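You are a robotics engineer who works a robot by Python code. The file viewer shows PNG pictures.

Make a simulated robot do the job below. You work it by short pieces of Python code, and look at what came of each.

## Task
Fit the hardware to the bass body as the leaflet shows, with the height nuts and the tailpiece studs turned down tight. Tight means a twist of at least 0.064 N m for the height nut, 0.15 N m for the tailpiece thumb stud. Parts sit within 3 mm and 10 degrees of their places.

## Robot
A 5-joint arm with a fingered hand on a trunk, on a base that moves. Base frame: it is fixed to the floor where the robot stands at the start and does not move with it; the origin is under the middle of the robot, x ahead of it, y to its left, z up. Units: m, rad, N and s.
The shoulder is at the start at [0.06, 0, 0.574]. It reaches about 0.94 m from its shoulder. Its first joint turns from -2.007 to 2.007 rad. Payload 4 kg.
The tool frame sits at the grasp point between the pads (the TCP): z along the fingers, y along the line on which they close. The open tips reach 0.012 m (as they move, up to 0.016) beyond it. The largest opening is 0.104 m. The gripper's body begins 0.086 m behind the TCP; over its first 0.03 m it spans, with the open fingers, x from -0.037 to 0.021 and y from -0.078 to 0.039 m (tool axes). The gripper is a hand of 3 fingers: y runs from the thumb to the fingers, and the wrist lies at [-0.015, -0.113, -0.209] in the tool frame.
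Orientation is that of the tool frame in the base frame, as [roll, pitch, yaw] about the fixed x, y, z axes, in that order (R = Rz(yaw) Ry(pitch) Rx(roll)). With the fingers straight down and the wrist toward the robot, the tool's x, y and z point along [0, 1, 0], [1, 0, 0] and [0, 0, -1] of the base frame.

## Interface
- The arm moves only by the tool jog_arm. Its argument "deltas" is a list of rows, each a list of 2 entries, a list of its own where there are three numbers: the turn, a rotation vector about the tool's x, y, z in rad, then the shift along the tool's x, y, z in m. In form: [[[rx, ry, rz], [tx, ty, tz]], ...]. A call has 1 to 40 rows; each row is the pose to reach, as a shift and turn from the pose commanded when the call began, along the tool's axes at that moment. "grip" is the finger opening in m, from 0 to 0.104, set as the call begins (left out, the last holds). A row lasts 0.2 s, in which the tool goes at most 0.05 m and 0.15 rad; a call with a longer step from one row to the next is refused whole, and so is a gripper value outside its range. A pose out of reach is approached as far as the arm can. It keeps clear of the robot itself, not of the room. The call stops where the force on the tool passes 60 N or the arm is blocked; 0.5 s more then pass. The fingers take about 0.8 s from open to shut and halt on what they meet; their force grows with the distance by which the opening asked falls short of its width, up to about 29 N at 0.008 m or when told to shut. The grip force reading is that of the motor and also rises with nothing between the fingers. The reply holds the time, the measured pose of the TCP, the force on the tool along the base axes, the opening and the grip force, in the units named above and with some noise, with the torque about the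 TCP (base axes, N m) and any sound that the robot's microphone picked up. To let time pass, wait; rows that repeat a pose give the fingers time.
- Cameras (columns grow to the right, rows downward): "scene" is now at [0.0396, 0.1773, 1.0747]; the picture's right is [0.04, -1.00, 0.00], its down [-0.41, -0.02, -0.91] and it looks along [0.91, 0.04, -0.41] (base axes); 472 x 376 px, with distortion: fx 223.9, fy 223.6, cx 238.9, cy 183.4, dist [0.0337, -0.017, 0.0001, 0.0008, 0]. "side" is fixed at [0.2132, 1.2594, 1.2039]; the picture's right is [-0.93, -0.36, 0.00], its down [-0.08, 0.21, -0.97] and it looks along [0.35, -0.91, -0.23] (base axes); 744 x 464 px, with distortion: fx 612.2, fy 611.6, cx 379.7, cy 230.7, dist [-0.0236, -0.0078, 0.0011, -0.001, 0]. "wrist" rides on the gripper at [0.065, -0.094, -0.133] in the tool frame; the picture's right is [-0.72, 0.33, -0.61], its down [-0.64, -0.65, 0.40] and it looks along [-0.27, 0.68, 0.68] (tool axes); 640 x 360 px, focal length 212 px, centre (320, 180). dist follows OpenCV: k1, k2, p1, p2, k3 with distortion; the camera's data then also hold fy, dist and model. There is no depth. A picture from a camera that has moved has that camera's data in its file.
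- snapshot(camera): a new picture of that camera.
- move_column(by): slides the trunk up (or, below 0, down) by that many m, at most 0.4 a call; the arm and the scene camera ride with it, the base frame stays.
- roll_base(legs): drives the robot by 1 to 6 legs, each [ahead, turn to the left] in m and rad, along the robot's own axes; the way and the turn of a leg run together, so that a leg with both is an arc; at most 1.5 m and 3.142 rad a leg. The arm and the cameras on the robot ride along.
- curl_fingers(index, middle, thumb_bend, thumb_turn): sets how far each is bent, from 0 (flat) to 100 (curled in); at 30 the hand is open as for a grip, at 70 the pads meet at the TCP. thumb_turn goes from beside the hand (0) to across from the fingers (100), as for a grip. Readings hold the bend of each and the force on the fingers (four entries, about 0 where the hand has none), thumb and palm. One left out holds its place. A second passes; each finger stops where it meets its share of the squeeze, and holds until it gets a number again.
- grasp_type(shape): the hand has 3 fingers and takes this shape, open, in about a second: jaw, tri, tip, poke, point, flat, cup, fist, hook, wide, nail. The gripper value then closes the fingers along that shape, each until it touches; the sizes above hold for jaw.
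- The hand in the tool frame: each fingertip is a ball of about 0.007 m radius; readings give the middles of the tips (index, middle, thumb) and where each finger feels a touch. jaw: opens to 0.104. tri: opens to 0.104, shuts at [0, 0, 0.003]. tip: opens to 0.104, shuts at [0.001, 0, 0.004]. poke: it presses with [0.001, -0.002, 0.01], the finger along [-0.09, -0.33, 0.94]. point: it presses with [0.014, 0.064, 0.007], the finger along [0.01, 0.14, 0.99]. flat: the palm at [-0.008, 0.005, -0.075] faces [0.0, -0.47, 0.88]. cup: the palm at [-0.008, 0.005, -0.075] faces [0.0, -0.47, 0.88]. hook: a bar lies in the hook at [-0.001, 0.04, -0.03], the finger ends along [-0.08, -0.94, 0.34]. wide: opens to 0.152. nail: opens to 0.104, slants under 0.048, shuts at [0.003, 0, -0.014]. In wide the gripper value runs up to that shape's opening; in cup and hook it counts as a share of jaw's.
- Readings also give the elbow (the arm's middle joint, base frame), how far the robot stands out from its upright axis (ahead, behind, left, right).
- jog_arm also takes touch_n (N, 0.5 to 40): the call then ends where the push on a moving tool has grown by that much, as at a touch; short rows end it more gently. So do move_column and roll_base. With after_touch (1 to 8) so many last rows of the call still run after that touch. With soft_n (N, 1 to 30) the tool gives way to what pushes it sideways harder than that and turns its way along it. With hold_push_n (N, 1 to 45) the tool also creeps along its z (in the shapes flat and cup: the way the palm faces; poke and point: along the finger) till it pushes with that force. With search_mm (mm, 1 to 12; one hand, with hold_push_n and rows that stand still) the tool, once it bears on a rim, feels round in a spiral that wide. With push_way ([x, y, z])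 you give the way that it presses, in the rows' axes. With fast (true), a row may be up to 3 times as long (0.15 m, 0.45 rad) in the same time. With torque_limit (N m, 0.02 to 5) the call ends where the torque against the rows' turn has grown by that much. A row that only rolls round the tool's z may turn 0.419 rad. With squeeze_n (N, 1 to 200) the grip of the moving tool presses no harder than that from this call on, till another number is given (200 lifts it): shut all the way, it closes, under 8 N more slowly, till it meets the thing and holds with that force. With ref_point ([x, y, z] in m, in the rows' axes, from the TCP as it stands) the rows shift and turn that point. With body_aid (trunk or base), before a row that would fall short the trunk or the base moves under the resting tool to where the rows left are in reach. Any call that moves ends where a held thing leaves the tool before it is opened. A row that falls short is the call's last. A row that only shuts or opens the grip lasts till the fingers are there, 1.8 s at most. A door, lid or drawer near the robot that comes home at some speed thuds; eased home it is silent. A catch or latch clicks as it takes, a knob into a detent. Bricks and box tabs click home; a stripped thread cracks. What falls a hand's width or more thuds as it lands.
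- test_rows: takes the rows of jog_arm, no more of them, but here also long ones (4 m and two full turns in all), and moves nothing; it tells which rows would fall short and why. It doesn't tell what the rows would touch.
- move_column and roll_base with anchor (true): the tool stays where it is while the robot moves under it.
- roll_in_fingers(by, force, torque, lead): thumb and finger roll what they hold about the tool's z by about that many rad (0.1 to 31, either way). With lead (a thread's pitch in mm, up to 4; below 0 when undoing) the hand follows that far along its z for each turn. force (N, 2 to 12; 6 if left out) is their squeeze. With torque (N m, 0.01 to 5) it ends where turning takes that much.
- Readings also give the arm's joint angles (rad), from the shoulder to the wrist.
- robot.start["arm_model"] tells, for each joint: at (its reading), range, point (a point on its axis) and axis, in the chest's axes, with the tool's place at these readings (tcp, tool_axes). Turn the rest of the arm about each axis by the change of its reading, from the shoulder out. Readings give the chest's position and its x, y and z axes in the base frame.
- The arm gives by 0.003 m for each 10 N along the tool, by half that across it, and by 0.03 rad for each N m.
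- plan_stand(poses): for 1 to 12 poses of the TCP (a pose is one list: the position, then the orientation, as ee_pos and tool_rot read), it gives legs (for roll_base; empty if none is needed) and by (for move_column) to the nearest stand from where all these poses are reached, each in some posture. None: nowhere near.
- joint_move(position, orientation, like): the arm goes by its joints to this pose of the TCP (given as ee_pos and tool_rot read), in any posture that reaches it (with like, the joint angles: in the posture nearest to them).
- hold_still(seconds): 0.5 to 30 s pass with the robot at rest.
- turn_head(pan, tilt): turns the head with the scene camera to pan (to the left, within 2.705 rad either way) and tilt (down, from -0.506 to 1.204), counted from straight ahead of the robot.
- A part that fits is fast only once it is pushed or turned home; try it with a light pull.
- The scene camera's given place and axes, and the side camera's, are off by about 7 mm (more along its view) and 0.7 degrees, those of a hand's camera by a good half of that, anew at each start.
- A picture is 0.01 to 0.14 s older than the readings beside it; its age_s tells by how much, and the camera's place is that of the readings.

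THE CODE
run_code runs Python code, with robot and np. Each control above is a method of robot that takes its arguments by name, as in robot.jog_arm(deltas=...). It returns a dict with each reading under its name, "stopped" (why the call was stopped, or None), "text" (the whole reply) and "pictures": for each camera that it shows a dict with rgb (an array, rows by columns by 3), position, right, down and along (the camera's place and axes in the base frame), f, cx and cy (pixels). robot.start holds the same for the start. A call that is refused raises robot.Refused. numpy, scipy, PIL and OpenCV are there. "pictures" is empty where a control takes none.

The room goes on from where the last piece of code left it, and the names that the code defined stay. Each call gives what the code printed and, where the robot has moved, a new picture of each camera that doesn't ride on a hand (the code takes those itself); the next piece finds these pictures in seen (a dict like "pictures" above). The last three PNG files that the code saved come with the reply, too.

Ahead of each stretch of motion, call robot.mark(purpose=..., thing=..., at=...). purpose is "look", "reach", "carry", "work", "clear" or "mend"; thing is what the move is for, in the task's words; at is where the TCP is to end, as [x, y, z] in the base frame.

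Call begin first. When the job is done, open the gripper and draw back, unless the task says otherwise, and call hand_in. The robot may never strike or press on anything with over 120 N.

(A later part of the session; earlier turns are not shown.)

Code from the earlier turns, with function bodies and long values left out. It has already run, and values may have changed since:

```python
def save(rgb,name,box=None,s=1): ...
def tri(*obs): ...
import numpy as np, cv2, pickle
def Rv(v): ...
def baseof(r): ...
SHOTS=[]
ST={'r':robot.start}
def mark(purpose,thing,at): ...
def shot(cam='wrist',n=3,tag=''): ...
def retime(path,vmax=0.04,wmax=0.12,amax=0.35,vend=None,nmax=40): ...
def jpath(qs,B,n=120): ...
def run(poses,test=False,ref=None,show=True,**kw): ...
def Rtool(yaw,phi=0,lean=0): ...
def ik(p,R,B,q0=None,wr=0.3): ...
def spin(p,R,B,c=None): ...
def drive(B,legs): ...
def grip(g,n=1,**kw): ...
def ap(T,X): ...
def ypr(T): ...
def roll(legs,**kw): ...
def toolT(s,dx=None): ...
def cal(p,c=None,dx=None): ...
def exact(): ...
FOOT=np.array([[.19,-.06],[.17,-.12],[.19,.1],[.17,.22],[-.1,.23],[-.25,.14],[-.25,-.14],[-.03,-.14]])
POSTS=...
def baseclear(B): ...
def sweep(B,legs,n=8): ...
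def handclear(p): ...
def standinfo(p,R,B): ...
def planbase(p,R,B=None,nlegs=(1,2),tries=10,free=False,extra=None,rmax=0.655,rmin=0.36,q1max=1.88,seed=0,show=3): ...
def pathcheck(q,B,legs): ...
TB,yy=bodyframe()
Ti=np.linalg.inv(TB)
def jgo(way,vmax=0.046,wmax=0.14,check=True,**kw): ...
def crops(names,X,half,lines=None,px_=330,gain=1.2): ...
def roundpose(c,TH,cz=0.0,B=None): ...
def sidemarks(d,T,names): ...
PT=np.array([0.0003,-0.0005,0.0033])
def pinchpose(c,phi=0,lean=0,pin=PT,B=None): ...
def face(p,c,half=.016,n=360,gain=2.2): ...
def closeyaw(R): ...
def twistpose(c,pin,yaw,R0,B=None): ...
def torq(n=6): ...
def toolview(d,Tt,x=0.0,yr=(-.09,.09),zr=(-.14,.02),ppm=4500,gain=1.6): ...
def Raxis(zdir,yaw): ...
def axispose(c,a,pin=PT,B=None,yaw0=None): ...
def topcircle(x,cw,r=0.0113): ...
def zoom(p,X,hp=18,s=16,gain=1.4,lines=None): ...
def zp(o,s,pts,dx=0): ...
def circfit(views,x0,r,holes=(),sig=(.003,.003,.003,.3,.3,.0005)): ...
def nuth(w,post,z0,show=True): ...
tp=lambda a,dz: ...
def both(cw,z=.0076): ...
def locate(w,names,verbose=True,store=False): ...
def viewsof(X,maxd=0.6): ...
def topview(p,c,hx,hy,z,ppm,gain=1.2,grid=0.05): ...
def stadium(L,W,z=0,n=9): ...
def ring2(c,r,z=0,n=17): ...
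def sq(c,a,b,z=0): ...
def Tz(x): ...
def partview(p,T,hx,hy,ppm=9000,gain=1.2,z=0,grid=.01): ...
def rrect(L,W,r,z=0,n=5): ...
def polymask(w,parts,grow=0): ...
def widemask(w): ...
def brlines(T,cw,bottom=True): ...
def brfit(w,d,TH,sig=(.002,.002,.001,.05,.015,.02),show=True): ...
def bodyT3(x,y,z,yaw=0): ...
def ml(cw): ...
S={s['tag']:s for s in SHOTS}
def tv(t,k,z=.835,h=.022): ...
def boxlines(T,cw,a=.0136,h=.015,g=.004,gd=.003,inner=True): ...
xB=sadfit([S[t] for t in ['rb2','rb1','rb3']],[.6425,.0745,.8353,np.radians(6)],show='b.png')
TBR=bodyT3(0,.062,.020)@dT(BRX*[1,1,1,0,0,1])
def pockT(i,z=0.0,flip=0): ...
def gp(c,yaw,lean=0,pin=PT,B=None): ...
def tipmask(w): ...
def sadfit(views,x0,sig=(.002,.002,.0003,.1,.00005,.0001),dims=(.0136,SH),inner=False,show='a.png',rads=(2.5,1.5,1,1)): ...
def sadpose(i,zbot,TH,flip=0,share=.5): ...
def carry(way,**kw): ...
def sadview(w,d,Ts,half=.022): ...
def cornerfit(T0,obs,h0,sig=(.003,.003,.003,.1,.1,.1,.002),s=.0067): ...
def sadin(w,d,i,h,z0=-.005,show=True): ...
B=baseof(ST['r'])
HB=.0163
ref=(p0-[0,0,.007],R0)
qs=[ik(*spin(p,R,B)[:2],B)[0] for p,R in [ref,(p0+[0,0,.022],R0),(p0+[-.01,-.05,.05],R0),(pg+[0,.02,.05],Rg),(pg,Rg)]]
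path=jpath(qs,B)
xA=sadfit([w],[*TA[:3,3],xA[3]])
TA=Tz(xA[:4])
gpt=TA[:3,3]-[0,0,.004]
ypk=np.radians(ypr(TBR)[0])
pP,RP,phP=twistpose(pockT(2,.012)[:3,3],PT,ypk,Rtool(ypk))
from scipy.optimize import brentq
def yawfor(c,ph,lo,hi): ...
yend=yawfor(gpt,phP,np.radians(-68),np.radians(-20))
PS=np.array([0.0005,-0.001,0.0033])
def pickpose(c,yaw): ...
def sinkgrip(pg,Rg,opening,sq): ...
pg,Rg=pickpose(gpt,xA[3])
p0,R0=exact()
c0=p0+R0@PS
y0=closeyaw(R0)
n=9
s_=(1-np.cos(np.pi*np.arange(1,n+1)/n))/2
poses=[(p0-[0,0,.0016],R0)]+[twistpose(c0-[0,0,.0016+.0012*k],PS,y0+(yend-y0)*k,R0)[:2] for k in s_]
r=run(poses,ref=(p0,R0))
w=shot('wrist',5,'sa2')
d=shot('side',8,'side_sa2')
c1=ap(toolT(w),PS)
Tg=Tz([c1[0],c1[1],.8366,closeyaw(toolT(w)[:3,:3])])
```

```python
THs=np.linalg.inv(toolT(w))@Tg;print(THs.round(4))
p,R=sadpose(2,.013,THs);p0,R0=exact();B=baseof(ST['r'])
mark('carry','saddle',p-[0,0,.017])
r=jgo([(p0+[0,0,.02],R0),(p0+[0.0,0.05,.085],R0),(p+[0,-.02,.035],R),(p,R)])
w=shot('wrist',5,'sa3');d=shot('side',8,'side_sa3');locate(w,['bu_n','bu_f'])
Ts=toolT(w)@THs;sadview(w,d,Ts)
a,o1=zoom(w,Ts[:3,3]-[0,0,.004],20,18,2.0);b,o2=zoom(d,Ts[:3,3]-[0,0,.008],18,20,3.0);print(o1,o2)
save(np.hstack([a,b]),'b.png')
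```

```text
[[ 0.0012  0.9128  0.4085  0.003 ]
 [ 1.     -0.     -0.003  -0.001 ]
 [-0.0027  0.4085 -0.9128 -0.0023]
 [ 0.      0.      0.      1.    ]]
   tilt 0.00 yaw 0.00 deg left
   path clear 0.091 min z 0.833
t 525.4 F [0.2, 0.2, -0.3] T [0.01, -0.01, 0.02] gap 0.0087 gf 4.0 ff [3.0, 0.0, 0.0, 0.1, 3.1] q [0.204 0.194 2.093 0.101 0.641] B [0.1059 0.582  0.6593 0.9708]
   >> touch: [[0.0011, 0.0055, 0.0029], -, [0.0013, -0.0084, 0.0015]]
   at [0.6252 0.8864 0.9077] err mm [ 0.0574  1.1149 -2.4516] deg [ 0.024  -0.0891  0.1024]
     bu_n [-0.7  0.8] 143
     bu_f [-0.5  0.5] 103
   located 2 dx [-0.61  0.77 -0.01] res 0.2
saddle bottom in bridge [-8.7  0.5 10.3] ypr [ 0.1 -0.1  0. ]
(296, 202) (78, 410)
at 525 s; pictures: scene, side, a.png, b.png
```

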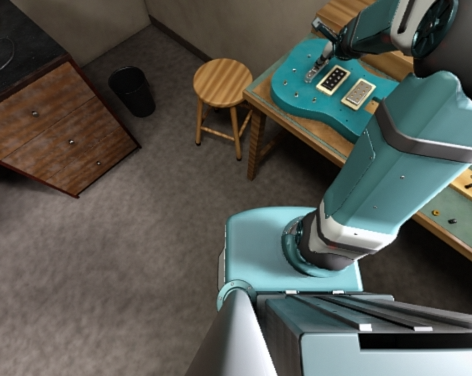

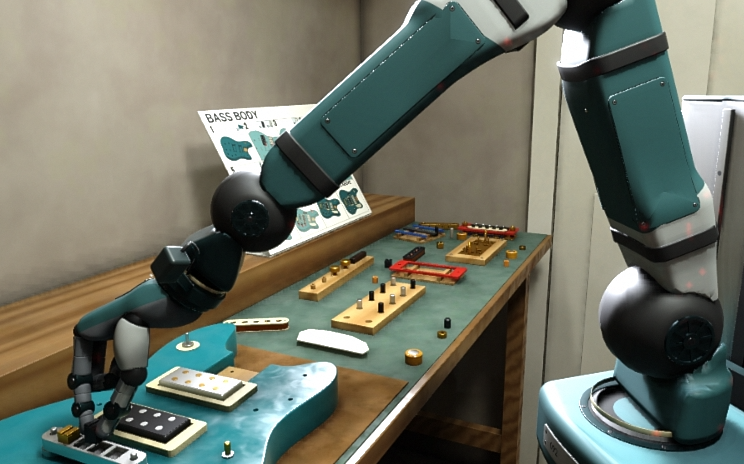

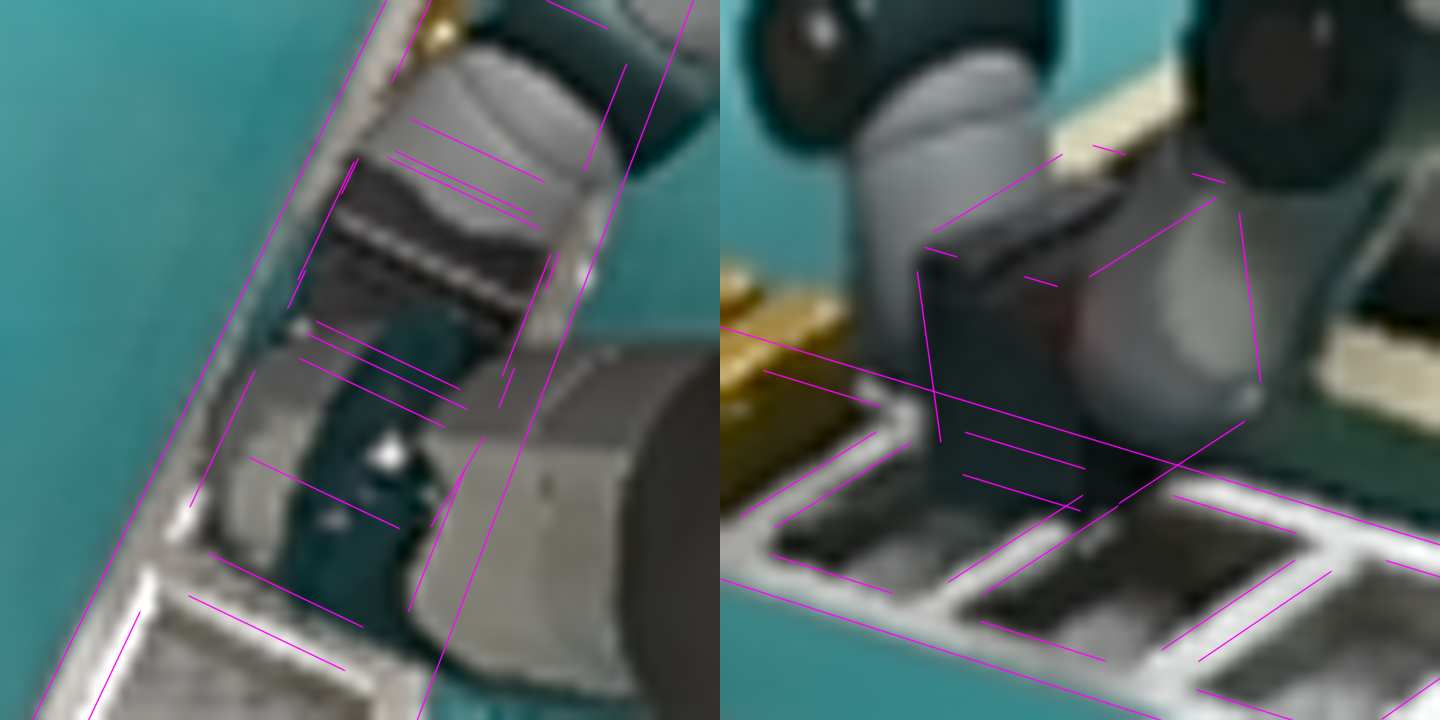

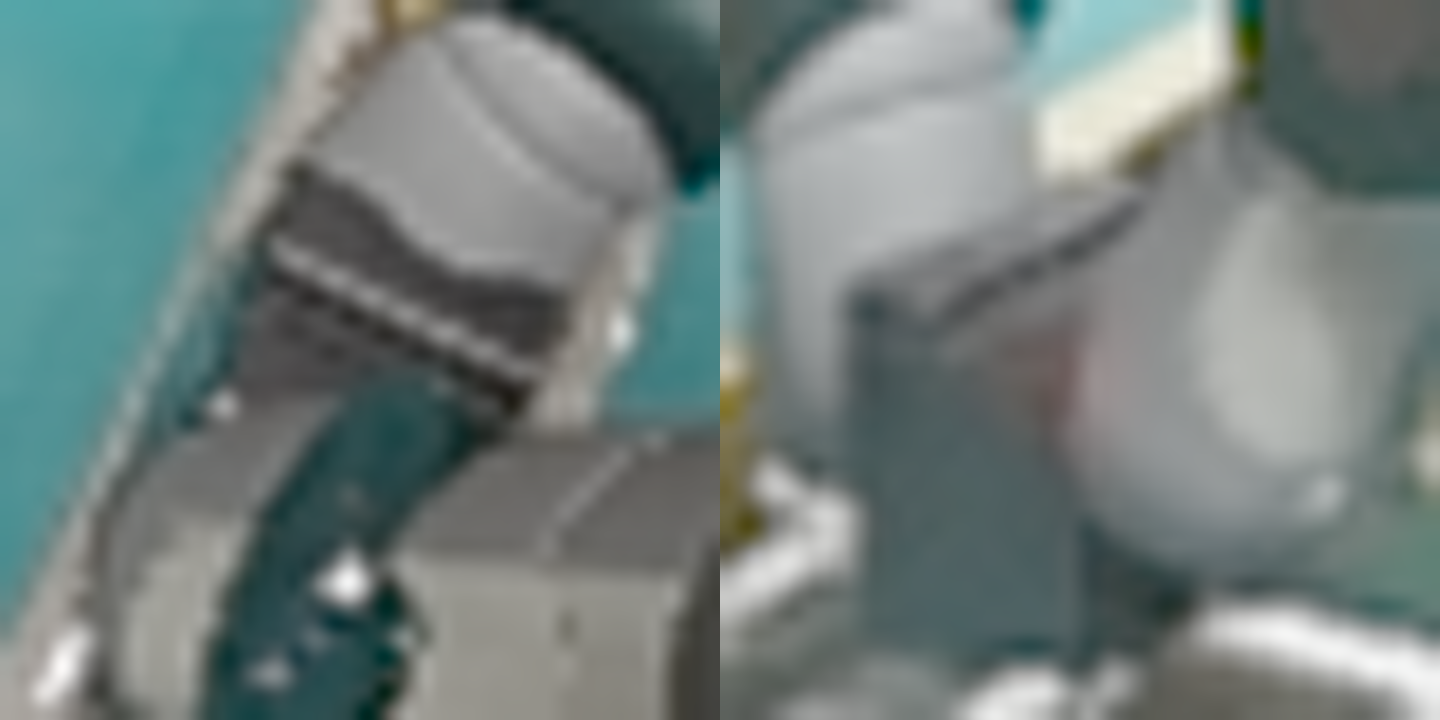

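```python
obs=[(cal(d),k,u) for k,u in zip([(1,1,0),(1,-1,0),(1,1,1),(-1,1,1)],zp(o2,20,[(845,285),(1078,178),(862,618),(1080,678)],720))]+[(cal(w),k,u) for k,u in zip([(1,1,0),(1,-1,0),(-1,1,0)],zp(o1,18,[(298,158),(572,298),(218,400)]))]
Ts2,_=cornerfit(Ts,obs,HB,sig=(.003,.003,.003,.3,.1,.1,.0002))
sadview(w,d,Ts2)
```

```text
fit [  0.1  -0.1  -1.  150.8  42.7  48.6  -0.1] h 16.2 res [-0.1 -0.3 -0.1 -0.3 -0.3  0.5  0.4  0.   0.5  0.  -0.   0.  -0.4  0. ]
saddle bottom in bridge [-9.3  2.8  9.5] ypr [3.1 2.1 8.7]
at 525 s; pictures: a.png
```

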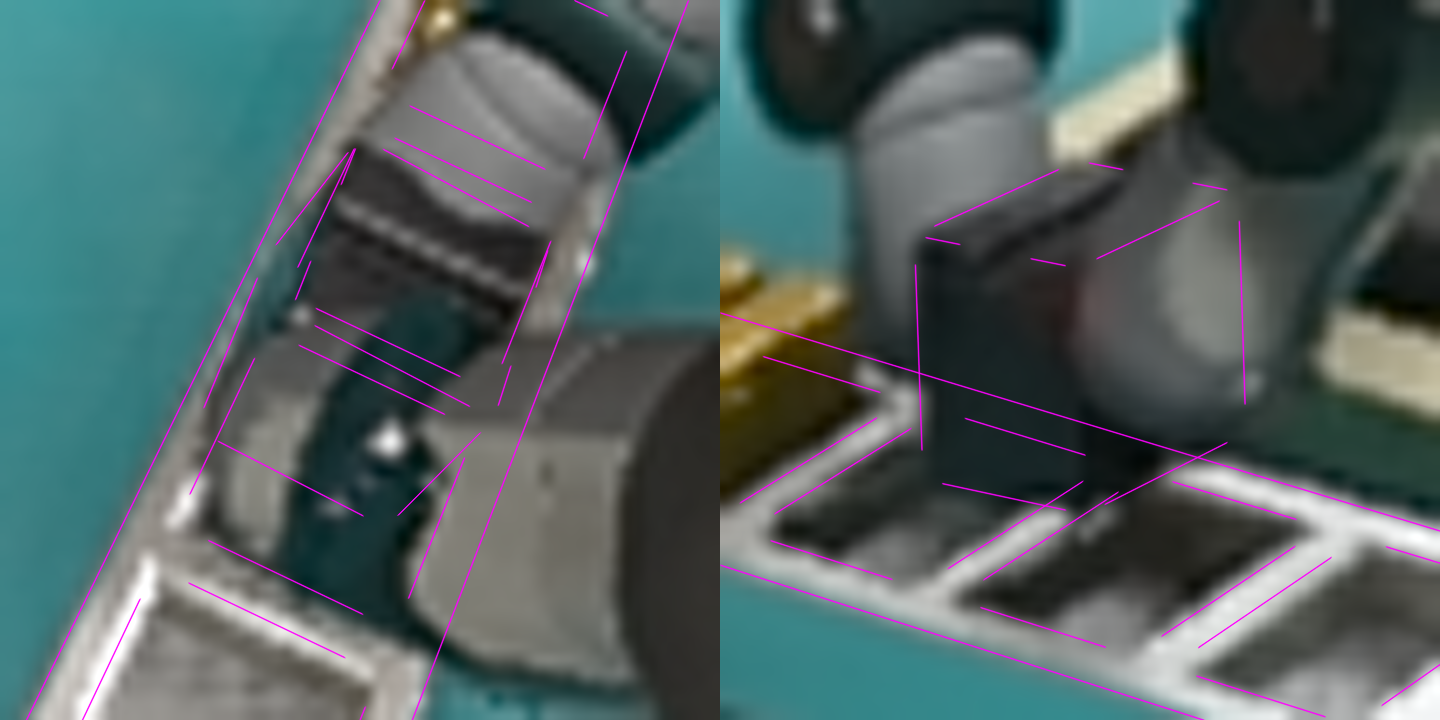

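```python
p0,R0=exact();Rb=TBR[:3,:3]
def insert(bot,tilt_dy,steps,touch=3.0):
    """bot: present bottom centre in the bridge frame; steps: (x,y,z) for that point as if rigid"""
    p0,R0=exact();poses=[(p0+Rb@(np.array(s_)*1e-3-bot),R0) for s_ in steps]
    return run(poses,ref=(p0,R0),touch_n=touch)
bot=ap(np.linalg.inv(TBR)@Ts2,[0,0,-HB]);bot[0]=-.0092
r=insert(bot,0,[(-9.5,1,6.5),(-9.5,.2,4),(-9.5,.1,2),(-9.5,.2,.5),(-9.5,.5,-1),(-9.5,1.1,-2.2),(-9.5,1.7,-3.4),(-9.5,1.8,-4.6),(-9.5,1.8,-5.8)])
w=shot('wrist',5,'sa4');d=shot('side',8,'side_sa4');locate(w,['bu_n','bu_f'])
sadview(w,d,toolT(w)@np.linalg.inv(toolT(S['sa3'] if 'sa3' in S else [s for s in SHOTS if s['tag']=='sa3'][0]))@Ts2)
```

```text
t 527.7 F [-0.4, -0.4, 1.2] T [0.0, -0.02, -0.02] gap 0.0087 gf 4.5 ff [4.4, 0.0, 0.0, 0.0, 3.0] q [0.208 0.209 2.11  0.07  0.637] B [0.1059 0.582  0.6593 0.9707]
   >> touch: [[0.0005, 0.0068, 0.0053], -, [0.0014, -0.008, 0.0025]] | stopped in row 9: the force on the tool changed by as much as was asked; the commanded pose now lies on the row's line, as far along as the tool got
   err mm [-1.4049 -0.9311  4.704 ] rot deg [-0.1411  0.0025  0.0637]
     bu_n [-0.3  0.9] 141
     bu_f [0.  0.8] 93
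   located 2 dx [-0.79  0.45  0.11] res 0.12
saddle bottom in bridge [-9.9  0.3 -1.8] ypr [3.1 2.1 8.6]
at 528 s; pictures: scene, side, a.png
```

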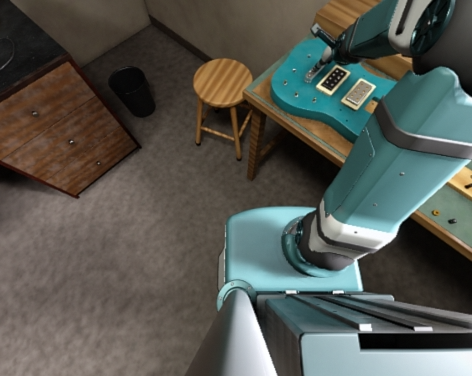

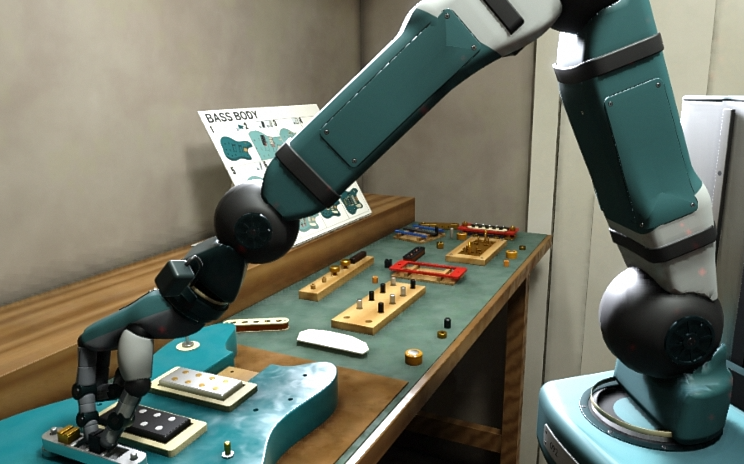

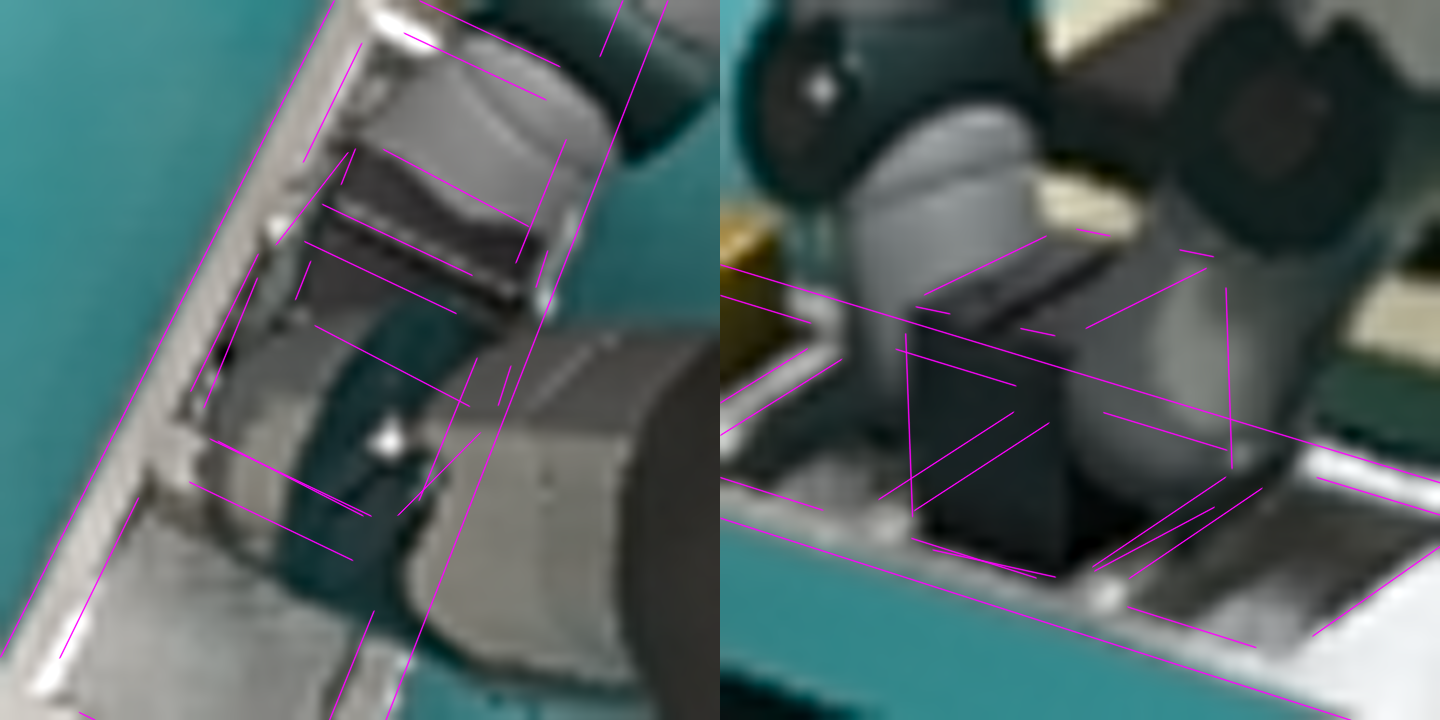

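```python
p0,R0=exact()
r=run([(p0+Rb@[.0002,.0009,-.0003],R0),(p0+Rb@[.0003,.0019,-.0006],R0)],ref=(p0,R0))
w=shot('wrist',5,'sa5');d=shot('side',8,'side_sa5');locate(w,['bu_n','bu_f'])
SH=HB;sadview(w,d,pockT(2,HB-.002))
```

```text
t 528.4 F [0.2, -1.3, 0.6] T [-0.01, 0.0, 0.02] gap 0.0086 gf 4.9 ff [2.7, 0.1, 0.0, 0.1, 2.9] q [0.204 0.213 2.105 0.072 0.641] B [0.1058 0.5819 0.6592 0.9708]
   >> touch: [[0.0004, 0.0069, 0.0046], -, [-0.0004, -0.0088, 0.0037]]
   err mm [-1.0629  0.939   1.2556] rot deg [0.1409 0.054  0.0518]
     bu_n [-0.8  0.2] 142
     bu_f [-0.4  0. ] 107
   located 2 dx [-0.15  0.81  0.26] res 0.18
saddle bottom in bridge [-9.5  0.  -2. ] ypr [0. 0. 0.]
at 528 s; pictures: scene, side, a.png
```

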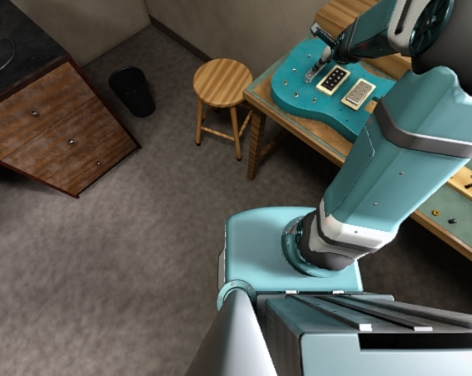

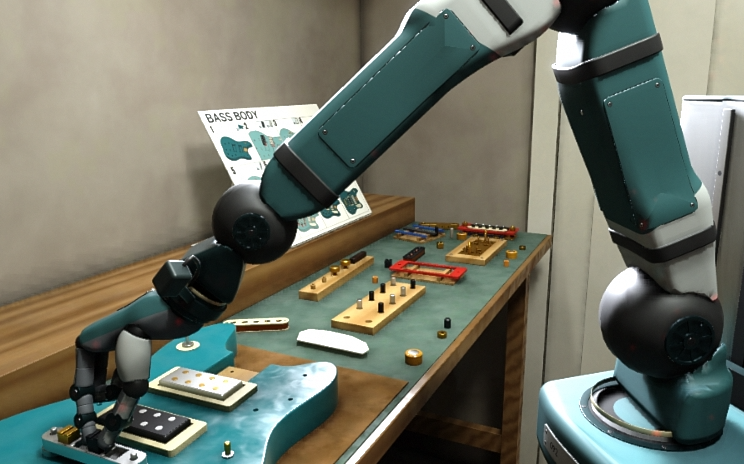

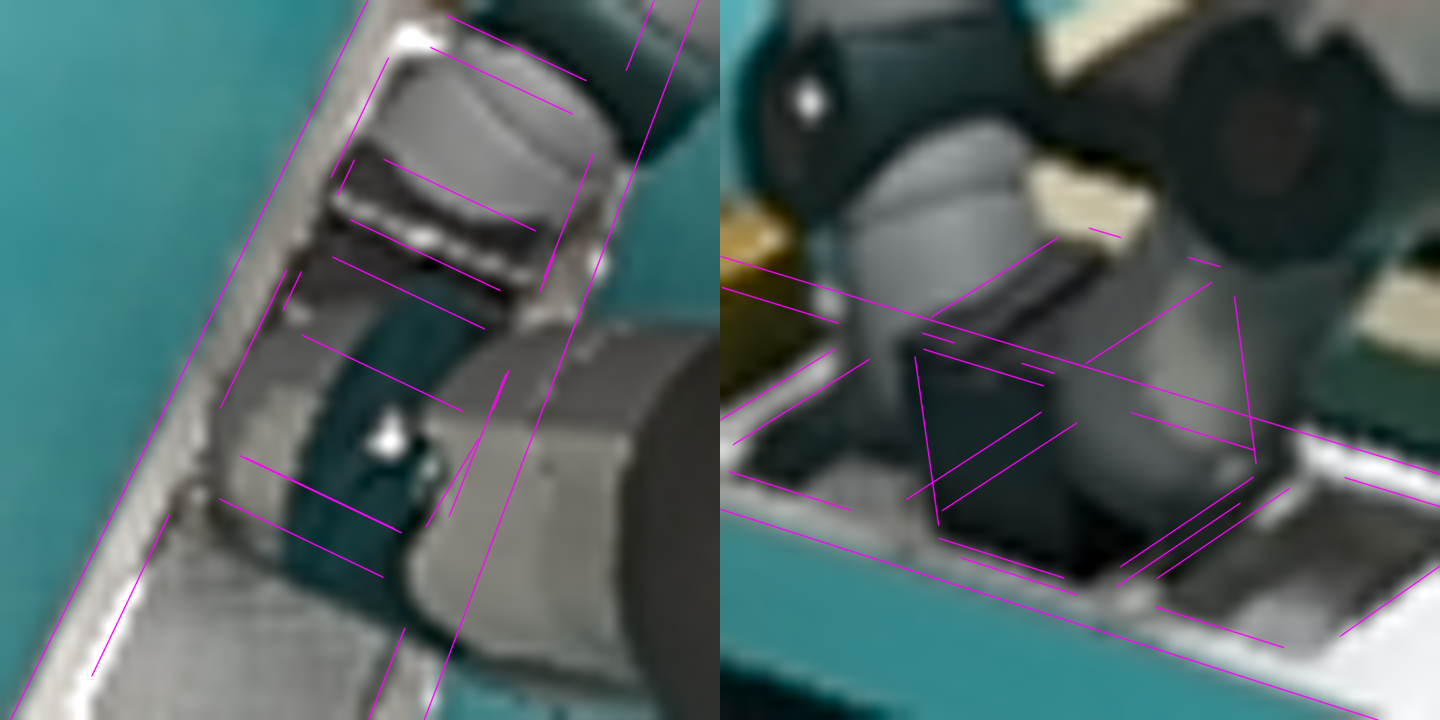

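```python
def letgo(opening=0.019,up=0.03,pre=.0015):
    p0,R0=exact();mark('clear','saddle',p0+[0,0,up])
    return run([(p0+[0,0,z],R0) for z in [pre,pre+.0005,pre+.003,up*.4,up*.75,up*.95,up]],ref=(p0,R0),grip=opening)
r=letgo()
w=shot('wrist',5,'sa6');d=shot('side',8,'side_sa6');locate(w,['bu_n','bu_f'])
x=sadin(w,d,2,HB,-.006)
```

```text
t 530.1 F [-0.2, 0.1, -0.8] T [0.0, -0.01, -0.01] gap 0.0202 gf 0.0 ff [0.0, 0.1, 0.0, 0.0, 0.0] q [0.204 0.162 2.073 0.154 0.641] B [0.1059 0.582  0.6592 0.9708]
   err mm [-0.5628  1.7297 -0.7532] rot deg [ 0.0277 -0.0073  0.0452]
     bu_n [-0.5  1. ] 140
     bu_f [-0.2  1. ] 103
   located 2 dx [-0.94  0.59 -0.03] res 0.09
   n 73 med px 0.25 x [ 0.38  0.42 -0.71 -1.08 22.34 -3.52] +- [ 0.28  0.21  0.24 18.29 17.12 18.46]
   top above bridge 9.6
at 530 s; pictures: scene, side, a.png
```

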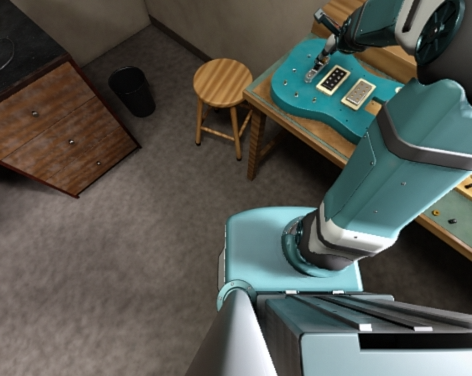

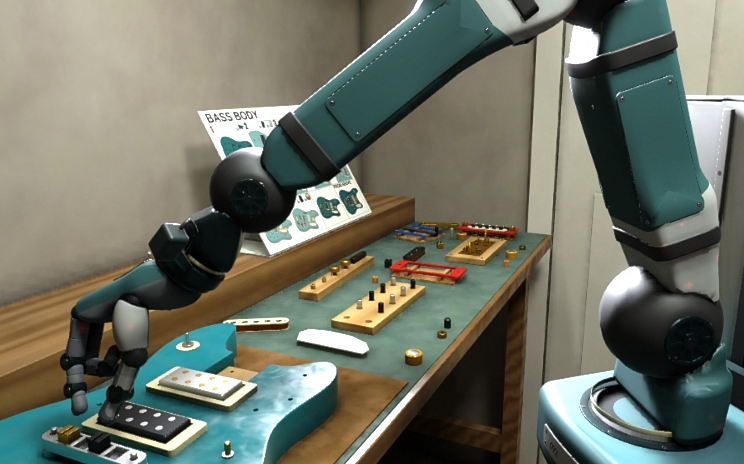

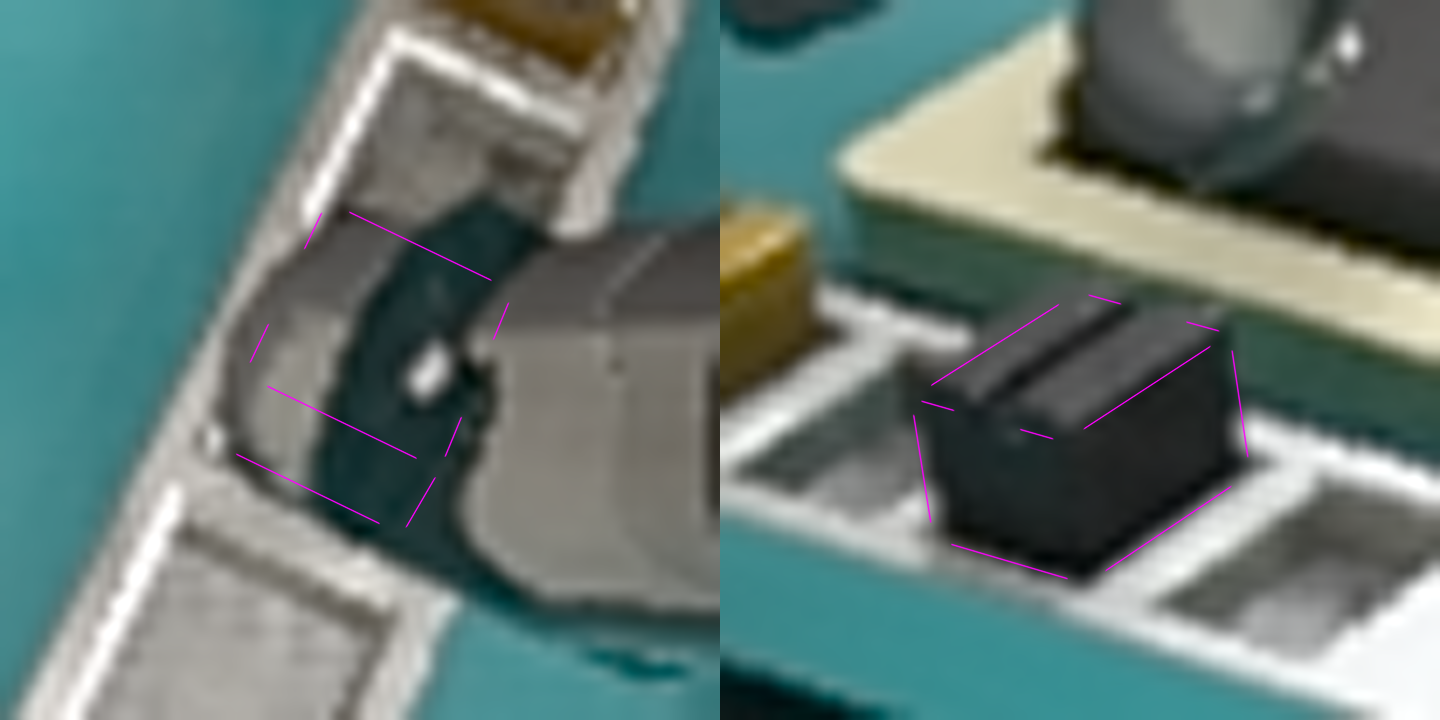

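```python
S={s['tag']:s for s in SHOTS}
print(tri((cal(S['br1']),*zp((120,60),4,[(645,118)])[0]),(cal(S['side_n2m']),*zp((370,205),8,[(236,474)])[0])))
TBs=Tz([.6412,.0747,.8366,xB[3]]);yB=xB[3]-np.pi/2;gpt=TBs[:3,3]-[0,0,.0035]
pg,Rg=gp(gpt,yB,pin=PS);B=baseof(ST['r']);print(standinfo(pg,Rg,B))
y87=ypk+np.pi/2
for ph in (-30,-33):
    R=Rtool(y87)@Rv([0,np.radians(ph),0]);p=pockT(3,.008)[:3,3]-R@PS
    sol=planbase(p,R,nlegs=(1,2),tries=6,rmax=0.63)
```

```text
(array([0.606 , 0.1034, 0.8388]), [0.0002, 0.0002])
   slant 30.1
(np.float64(1.5505472842078367), np.float64(0.5709176855369071))
  cost 1.04 [[0.044, 1.167], [-0.409, -0.195]] B [0.183 0.218] 93 q1,r [0.69 0.63] clear -0.0
  cost 1.52 [[-0.488, 0.829], [0.341, -1.924]] B [0.131 0.312] -25 q1,r [-1.37  0.62] clear 0.0
  cost 0.94 [[0.014, 1.005], [-0.364, 0.081]] B [0.16  0.234] 100 q1,r [0.85 0.63] clear -0.0
  cost 1.31 [[-0.404, 0.536], [0.322, -1.648]] B [0.134 0.367] -26 q1,r [-1.35  0.57] clear 0.0
at 530 s; pictures: none, as the robot has not moved
```

```python
print(FOOT.round(3).tolist(),POSTS)
for h in (45,55,60,70,85):
    for y in (0.22,0.28,0.34):
        xm=brentq(lambda x:baseclear([x,y,np.radians(h),.972])-0.008,0.0,0.3);Bq=np.array([xm,y,np.radians(h),.972])
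        out=[]
        for c,yw in [(pockT(3,.008)[:3,3],y87),(pockT(1,.008)[:3,3],y87),(np.array([.576,-.109,.832]),np.radians(-58.5))]:
            try:
                p,R,ph=twistpose(c,PS,yw,Rtool(yw),Bq);out.append((round(np.degrees(ph)),*np.round(standinfo(p,R,Bq),2).tolist()))
            except Exception as e: out.append(None)
        print(h,y,round(xm,3),out)
```

```text
[[0.19, -0.06], [0.17, -0.12], [0.19, 0.1], [0.17, 0.22], [-0.1, 0.23], [-0.25, 0.14], [-0.25, -0.14], [-0.03, -0.14]] [[ 0.51   1.01   0.04 ]
 [ 0.62   1.     0.03 ]
 [ 0.4   -0.32   0.04 ]
 [ 0.52  -0.33   0.03 ]
 [ 0.57   1.174  0.02 ]
 [ 0.48   1.48   0.02 ]
 [ 0.52   1.33   0.02 ]
 [-0.52   0.16   0.04 ]]
45 0.22 0.149 [(-28, -0.18, 0.64), (-26, -0.22, 0.62), (9, 1.6, 0.42)]
45 0.28 0.154 [(-31, -0.14, 0.58), (-28, -0.18, 0.57), (6, 1.67, 0.46)]
45 0.34 0.16 [(-35, -0.09, 0.53), (-31, -0.14, 0.51), (3, 1.74, 0.51)]
55 0.22 0.162 [(-28, -0.0, 0.63), (-26, -0.04, 0.62), (8, 1.79, 0.42)]
55 0.28 0.167 [(-31, 0.04, 0.57), (-28, -0.0, 0.56), (5, 1.86, 0.47)]
55 0.34 0.172 [(-35, 0.08, 0.52), (-31, 0.04, 0.5), (3, 1.92, 0.51)]
60 0.22 0.17 [(-28, 0.08, 0.63), (-26, 0.04, 0.61), (8, 1.88, 0.42)]
60 0.28 0.175 [(-31, 0.12, 0.57), (-28, 0.08, 0.56), (5, 1.95, 0.47)]
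60 0.34 0.18 [(-35, 0.17, 0.51), (-31, 0.12, 0.5), (2, 2.02, 0.51)]
70 0.22 0.191 [(-28, 0.25, 0.62), (-25, 0.21, 0.6), (7, 2.08, 0.42)]
70 0.28 0.196 [(-30, 0.29, 0.56), (-27, 0.25, 0.55), (4, 2.15, 0.46)]
70 0.34 0.201 [(-34, 0.33, 0.5), (-30, 0.29, 0.49), (1, 2.21, 0.51)]
85 0.22 0.211 [(-28, 0.51, 0.61), (-25, 0.47, 0.6), (7, 2.35, 0.42)]
85 0.28 0.216 [(-30, 0.55, 0.56), (-27, 0.5, 0.54), (4, 2.42, 0.46)]
85 0.34 0.221 [(-34, 0.59, 0.5), (-30, 0.55, 0.49), (1, 2.48, 0.51)]
at 530 s; pictures: none, as the robot has not moved
```

```python
def planto(Bt,B=None,n=3,tries=12,margin=0.004,seed=1):
    from scipy.optimize import minimize
    B=baseof(ST['r']) if B is None else B;rng=np.random.default_rng(seed);best=[]
    cost=lambda x:np.sum(np.sqrt(x[0::2]**2+1e-4))+0.3*np.sum(np.sqrt(x[1::2]**2+1e-4))
    for nl in range(2,n+1):
        for _ in range(tries):
            x0=np.c_[rng.uniform(-.4,.4,nl),rng.uniform(-.8,.8,nl)].ravel()
            s=minimize(cost,x0,method='SLSQP',constraints=[{'type':'eq','fun':lambda x:(drive(B,x.reshape(-1,2))-Bt)[:3]},{'type':'ineq','fun':lambda x:np.array([baseclear(b) for b in sweep(B,x.reshape(-1,2))])-margin}],options={'maxiter':60})
            if s.success: best.append((s.fun+0.08*nl,s.x.reshape(-1,2)))
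    best.sort(key=lambda t:t[0]);print('   legs',best[0][1].round(3).tolist(),'cost %.2f'%best[0][0]);return best[0][1]
SH=HB
pg,Rg=gp(gpt+[0,0,.014],yB,pin=PS);p0,R0=exact()
mark('reach','saddle',pg-[0,0,.014])
r=jgo([(p0+[-.005,-.04,.025],R0),spin(np.array([0.64,0.45,0.955]),R0,B)[:2],(pg+[-.01,.02,.05],Rg),(pg,Rg)],grip=0.026)
w=shot('wrist',5,'sb1')
xB2=sadfit([w],[*TBs[:3,3],xB[3]])
save(w['rgb'],'b.png',(160,80,480,360),3)
```

```text
slant 30.1
   path clear 0.056 min z 0.85
t 534.9 F [0.8, -0.4, -0.6] T [0.01, 0.01, -0.01] gap 0.0251 gf 0.1 ff [0.0, 0.0, 0.0, 0.0, 0.0] q [1.553 0.735 1.447 0.148 0.759] B [0.106  0.5818 0.6592 0.9708]
   at [0.6373 0.0735 0.8518] err mm [-1.9087 -0.0026  2.0813] deg [-0.3291  0.1192  0.1053]
   n 36 med px 0.10 x [641.79  74.19 836.62 104.37  13.6   16.3 ] +- [ 0.11  0.27  0.3  17.99  0.05  0.1 ]
   groove yaw 96.0
at 535 s; pictures: scene, side, a.png, b.png
```

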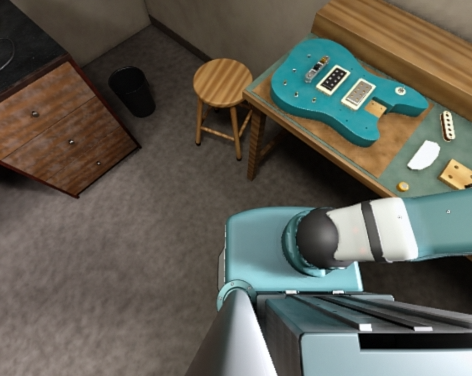

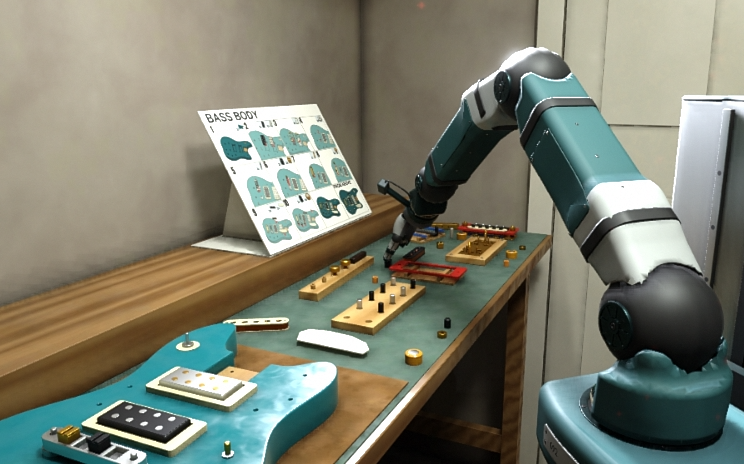

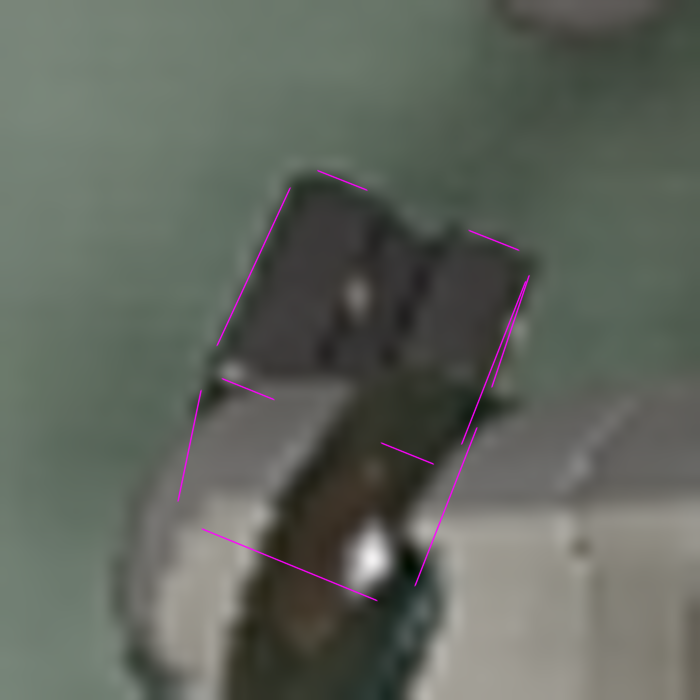

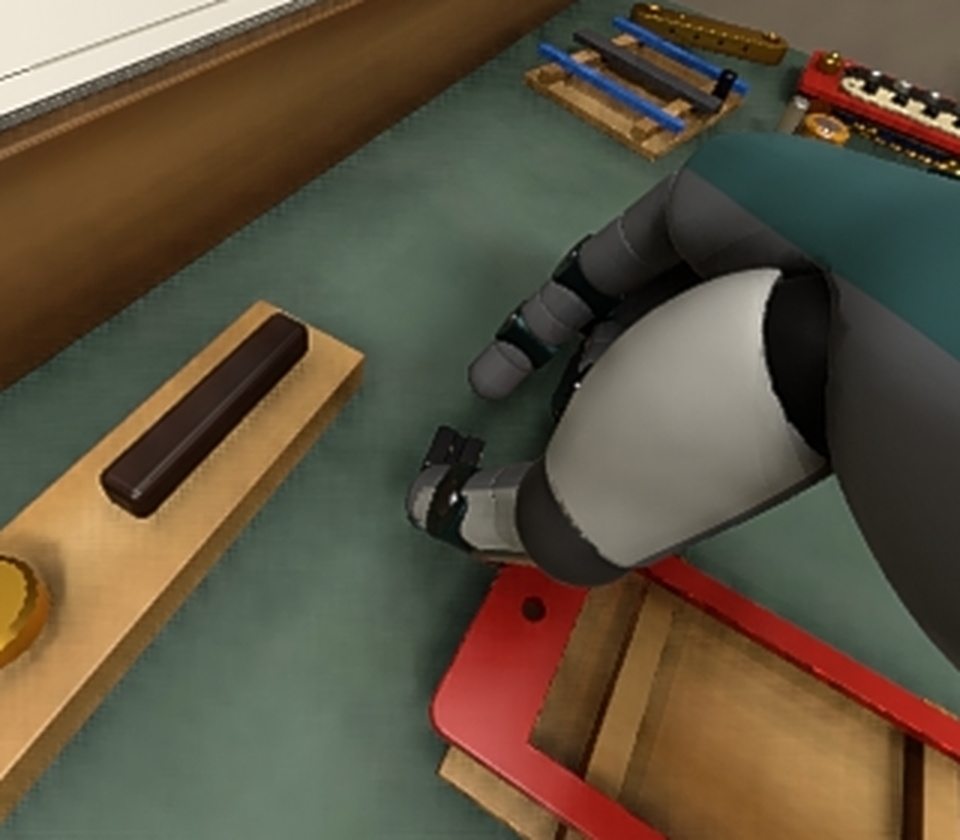

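```python
TBs=Tz(xB2[:4]);yB=np.radians(95.6-180);gpt=TBs[:3,3]-[0,0,.0028]
pg,Rg=pickpose(gpt,yB);r=sinkgrip(pg,Rg,0.023,5)
w=shot('wrist',4,'sb2');c1=ap(toolT(w),PS);print(c1-gpt)
Tg=Tz([c1[0],c1[1],.8366,closeyaw(toolT(w)[:3,:3])+np.pi/2]);THs=np.linalg.inv(toolT(w))@Tg
save(crops([w],Tg[:3,3]-[0,0,.008],.02,lambda cw:boxlines(Tg,cw,h=HB),px_=600,gain=2.2),'a.png')
Bt=np.array([0.158,0.29,np.radians(52),.972]);legs=planto(Bt)
B=baseof(ST['r']);R0=exact()[1]
pc_,Rc_,_=spin(np.array([0.63,0.47,0.945]),R0,B);qc=ik(pc_,Rc_,B)[0];print(qc,pathcheck(qc,B,legs))
```

```text
t 536.0 F [0.4, -0.1, 0.2] T [0.03, 0.0, 0.02] gap 0.0257 gf 0.0 ff [0.0, 0.0, 0.0, 0.0, 0.0] q [1.55  0.763 1.44  0.136 0.761] B [0.106  0.5819 0.6593 0.9708]
   err mm [-1.0283  1.3025  0.7636] rot deg [ 0.167   0.1314 -0.1123]
t 537.8 F [0.4, 0.6, -1.0] T [-0.01, 0.04, 0.0] gap 0.0125 gf 4.9 ff [4.3, 0.1, 0.0, 0.0, 4.3] q [1.55  0.763 1.44  0.136 0.763] B [0.106  0.5819 0.6593 0.9708]
   >> mean force: [0.06, 0.05, 0.1] | touch: [[0.0013, 0.0058, 0.0032], -, [0.0001, -0.0083, 0.0029]]
   tips [[0.0015, 0.0109, 0.0034], [-0.0091, -0.0026, -0.0542], [0.0004, -0.0137, 0.0019]] ff [4.3, 0.1, 0.0, 0.0, 4.3, 0.0]
[-0.0001  0.0011  0.0006]
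   legs [[0.002, 1.086], [-0.297, 0.0], [-0.001, -0.838]] cost 1.14
[1.0322 0.0013 2.2385 0.0997 0.7613] (np.float64(0.02159811341904068), array([[0.6392, 0.5275, 0.945 ],
       [0.6421, 0.5858, 0.945 ],
       [0.6386, 0.644 , 0.945 ],
       [0.6289, 0.7014, 0.945 ],
       [0.613 , 0.7575, 0.945 ],
       [0.5911, 0.8115, 0.945 ],
       [0.5635, 0.8629, 0.945 ],
       [0.5305, 0.9109, 0.945 ],
       [0.4925, 0.9551, 0.945 ],
       [0.4499, 0.9949, 0.945 ],
       [0.455 , 0.9657, 0.945 ],
       [0.4602, 0.9364, 0.945 ],
       [0.4653, 0.9071, 0.945 ],
       [0.4705, 0.8779, 0.945 ],
       [0.4757, 0.8486, 0.945 ],
       [0.4808, 0.8193, 0.945 ],
       [0.486 , 0.79  , 0.945 ],
       [0.4911, 0.7608, 0.945 ],
       [0.4963, 0.7315, 0.945 ],
       [0.5014, 0.7022, 0.945 ],
       [0.5347, 0.672 , 0.945 ],
       [0.5652, 0.6391, 0.945 ],
       [0.593 , 0.6037, 0.945 ],
       [0.6176, 0.5662, 0.945 ],
       [0.6391, 0.5267, 0.945 ],
       [0.6571, 0.4855, 0.945 ],
       [0.6717, 0.443 , 0.945 ],
       [0.6826, 0.3994, 0.945 ],
       [0.6899, 0.3551, 0.945 ],
       [0.6934, 0.3103, 0.945 ]]))
at 538 s; pictures: scene, side, a.png
```

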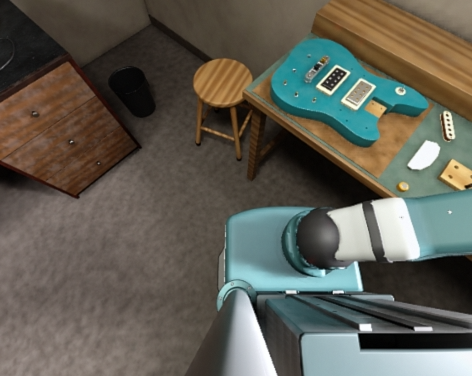

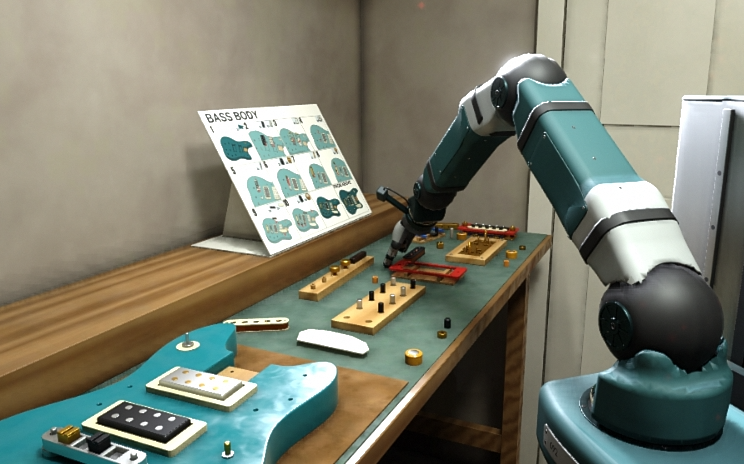

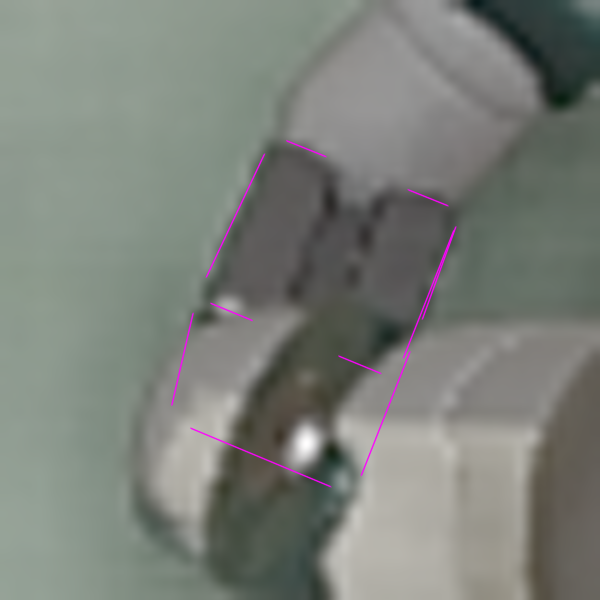

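```python
legs=np.array([[0,1.075],[-0.297,0]]);Bn=drive(B,legs);print(Bn,min(baseclear(b) for b in sweep(B,legs)))
p0,R0=exact()
pc_,Rc_,_=spin(np.array([0.64,0.36,0.945]),R0,B);qc=ik(pc_,Rc_,B)[0];print(qc,pathcheck(qc,B,legs)[0])
spot=ap(TB,[0,.127,0]);mark('carry','saddle',spot+[0,0,.016])
r=jgo([(p0+[0,0,.02],R0),(p0+[-.005,0.04,.08],R0),(pc_,Rc_)])
roll(legs)
B=baseof(ST['r']);p,R=roundpose(spot+[0,0,HB+.012],THs)
r=jgo([(p+[0,-.02,.045],R),(p,R)])
w=shot('wrist',5,'sb3');d=shot('side',8,'side_sb3');locate(w,['bu_n','bu_f'])
Ts=toolT(w)@THs;print(ap(Ti,Ts[:3,3])*1e3,ypr(Ti@Ts))
save(crops([w,d],Ts[:3,3]-[0,0,.008],.03,lambda cw:boxlines(Ts,cw,h=HB),px_=720,gain=2),'a.png')
```

```text
[0.1543 0.2889 1.7343 0.9708] 0.01258079873384322
[1.2118 0.1405 2.0712 0.1277 0.7613] 0.09499626839139623
   path clear 0.055 min z 0.836
t 540.6 F [-0.2, 1.0, 0.3] T [-0.02, 0.02, 0.02] gap 0.0103 gf 5.0 ff [4.8, 0.0, 0.0, 0.0, 4.6] q [1.215 0.143 2.07  0.126 0.759] B [0.106  0.5819 0.6592 0.9708]
   >> touch: [[0.0008, 0.0052, 0.0041], -, [0.0002, -0.0081, 0.0033]]
   at [0.6398 0.3589 0.9453] err mm [-0.2396 -1.048   0.2652] deg [-0.0768  0.0448 -0.0981]
t 545.5 F [-0.7, 0.3, 0.6] T [-0.03, 0.03, 0.0] gap 0.0085 gf 5.5 ff [4.0, 0.0, 0.0, 0.0, 4.0] q [1.215 0.143 2.072 0.126 0.759] B [0.1546 0.2902 1.7333 0.972 ]
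   >> touch: [[0.0018, 0.0063, 0.0031], -, [0.001, -0.0082, 0.0031]]
   base err mm [0.2844 1.3437] deg -0.05081176485221767 tcp [0.6039 0.653  0.9448]
   path clear 0.279 min z 0.893
t 548.4 F [0.9, -0.1, -0.2] T [-0.02, 0.0, 0.01] gap 0.0085 gf 5.0 ff [4.6, 0.0, 0.1, 0.0, 4.5] q [0.895 0.843 1.124 0.368 0.761] B [0.1545 0.2906 1.7337 0.972 ]
   >> touch: [[0.0009, 0.0066, 0.004], -, [0.0004, -0.0069, 0.0032]]
   at [0.64   0.953  0.8939] err mm [1.3514 3.5394 0.8998] deg [ 0.1861 -0.2034  0.0621]
     bu_n [-0.3  0.5] 147
     bu_f [0.3 0.1] 28
   located 2 dx [-0.6   0.21  0.29] res 0.31
[  1.4984 130.2935  28.6468] [107.4308  -0.1358  -0.2377]
at 548 s; pictures: scene, side, a.png
```

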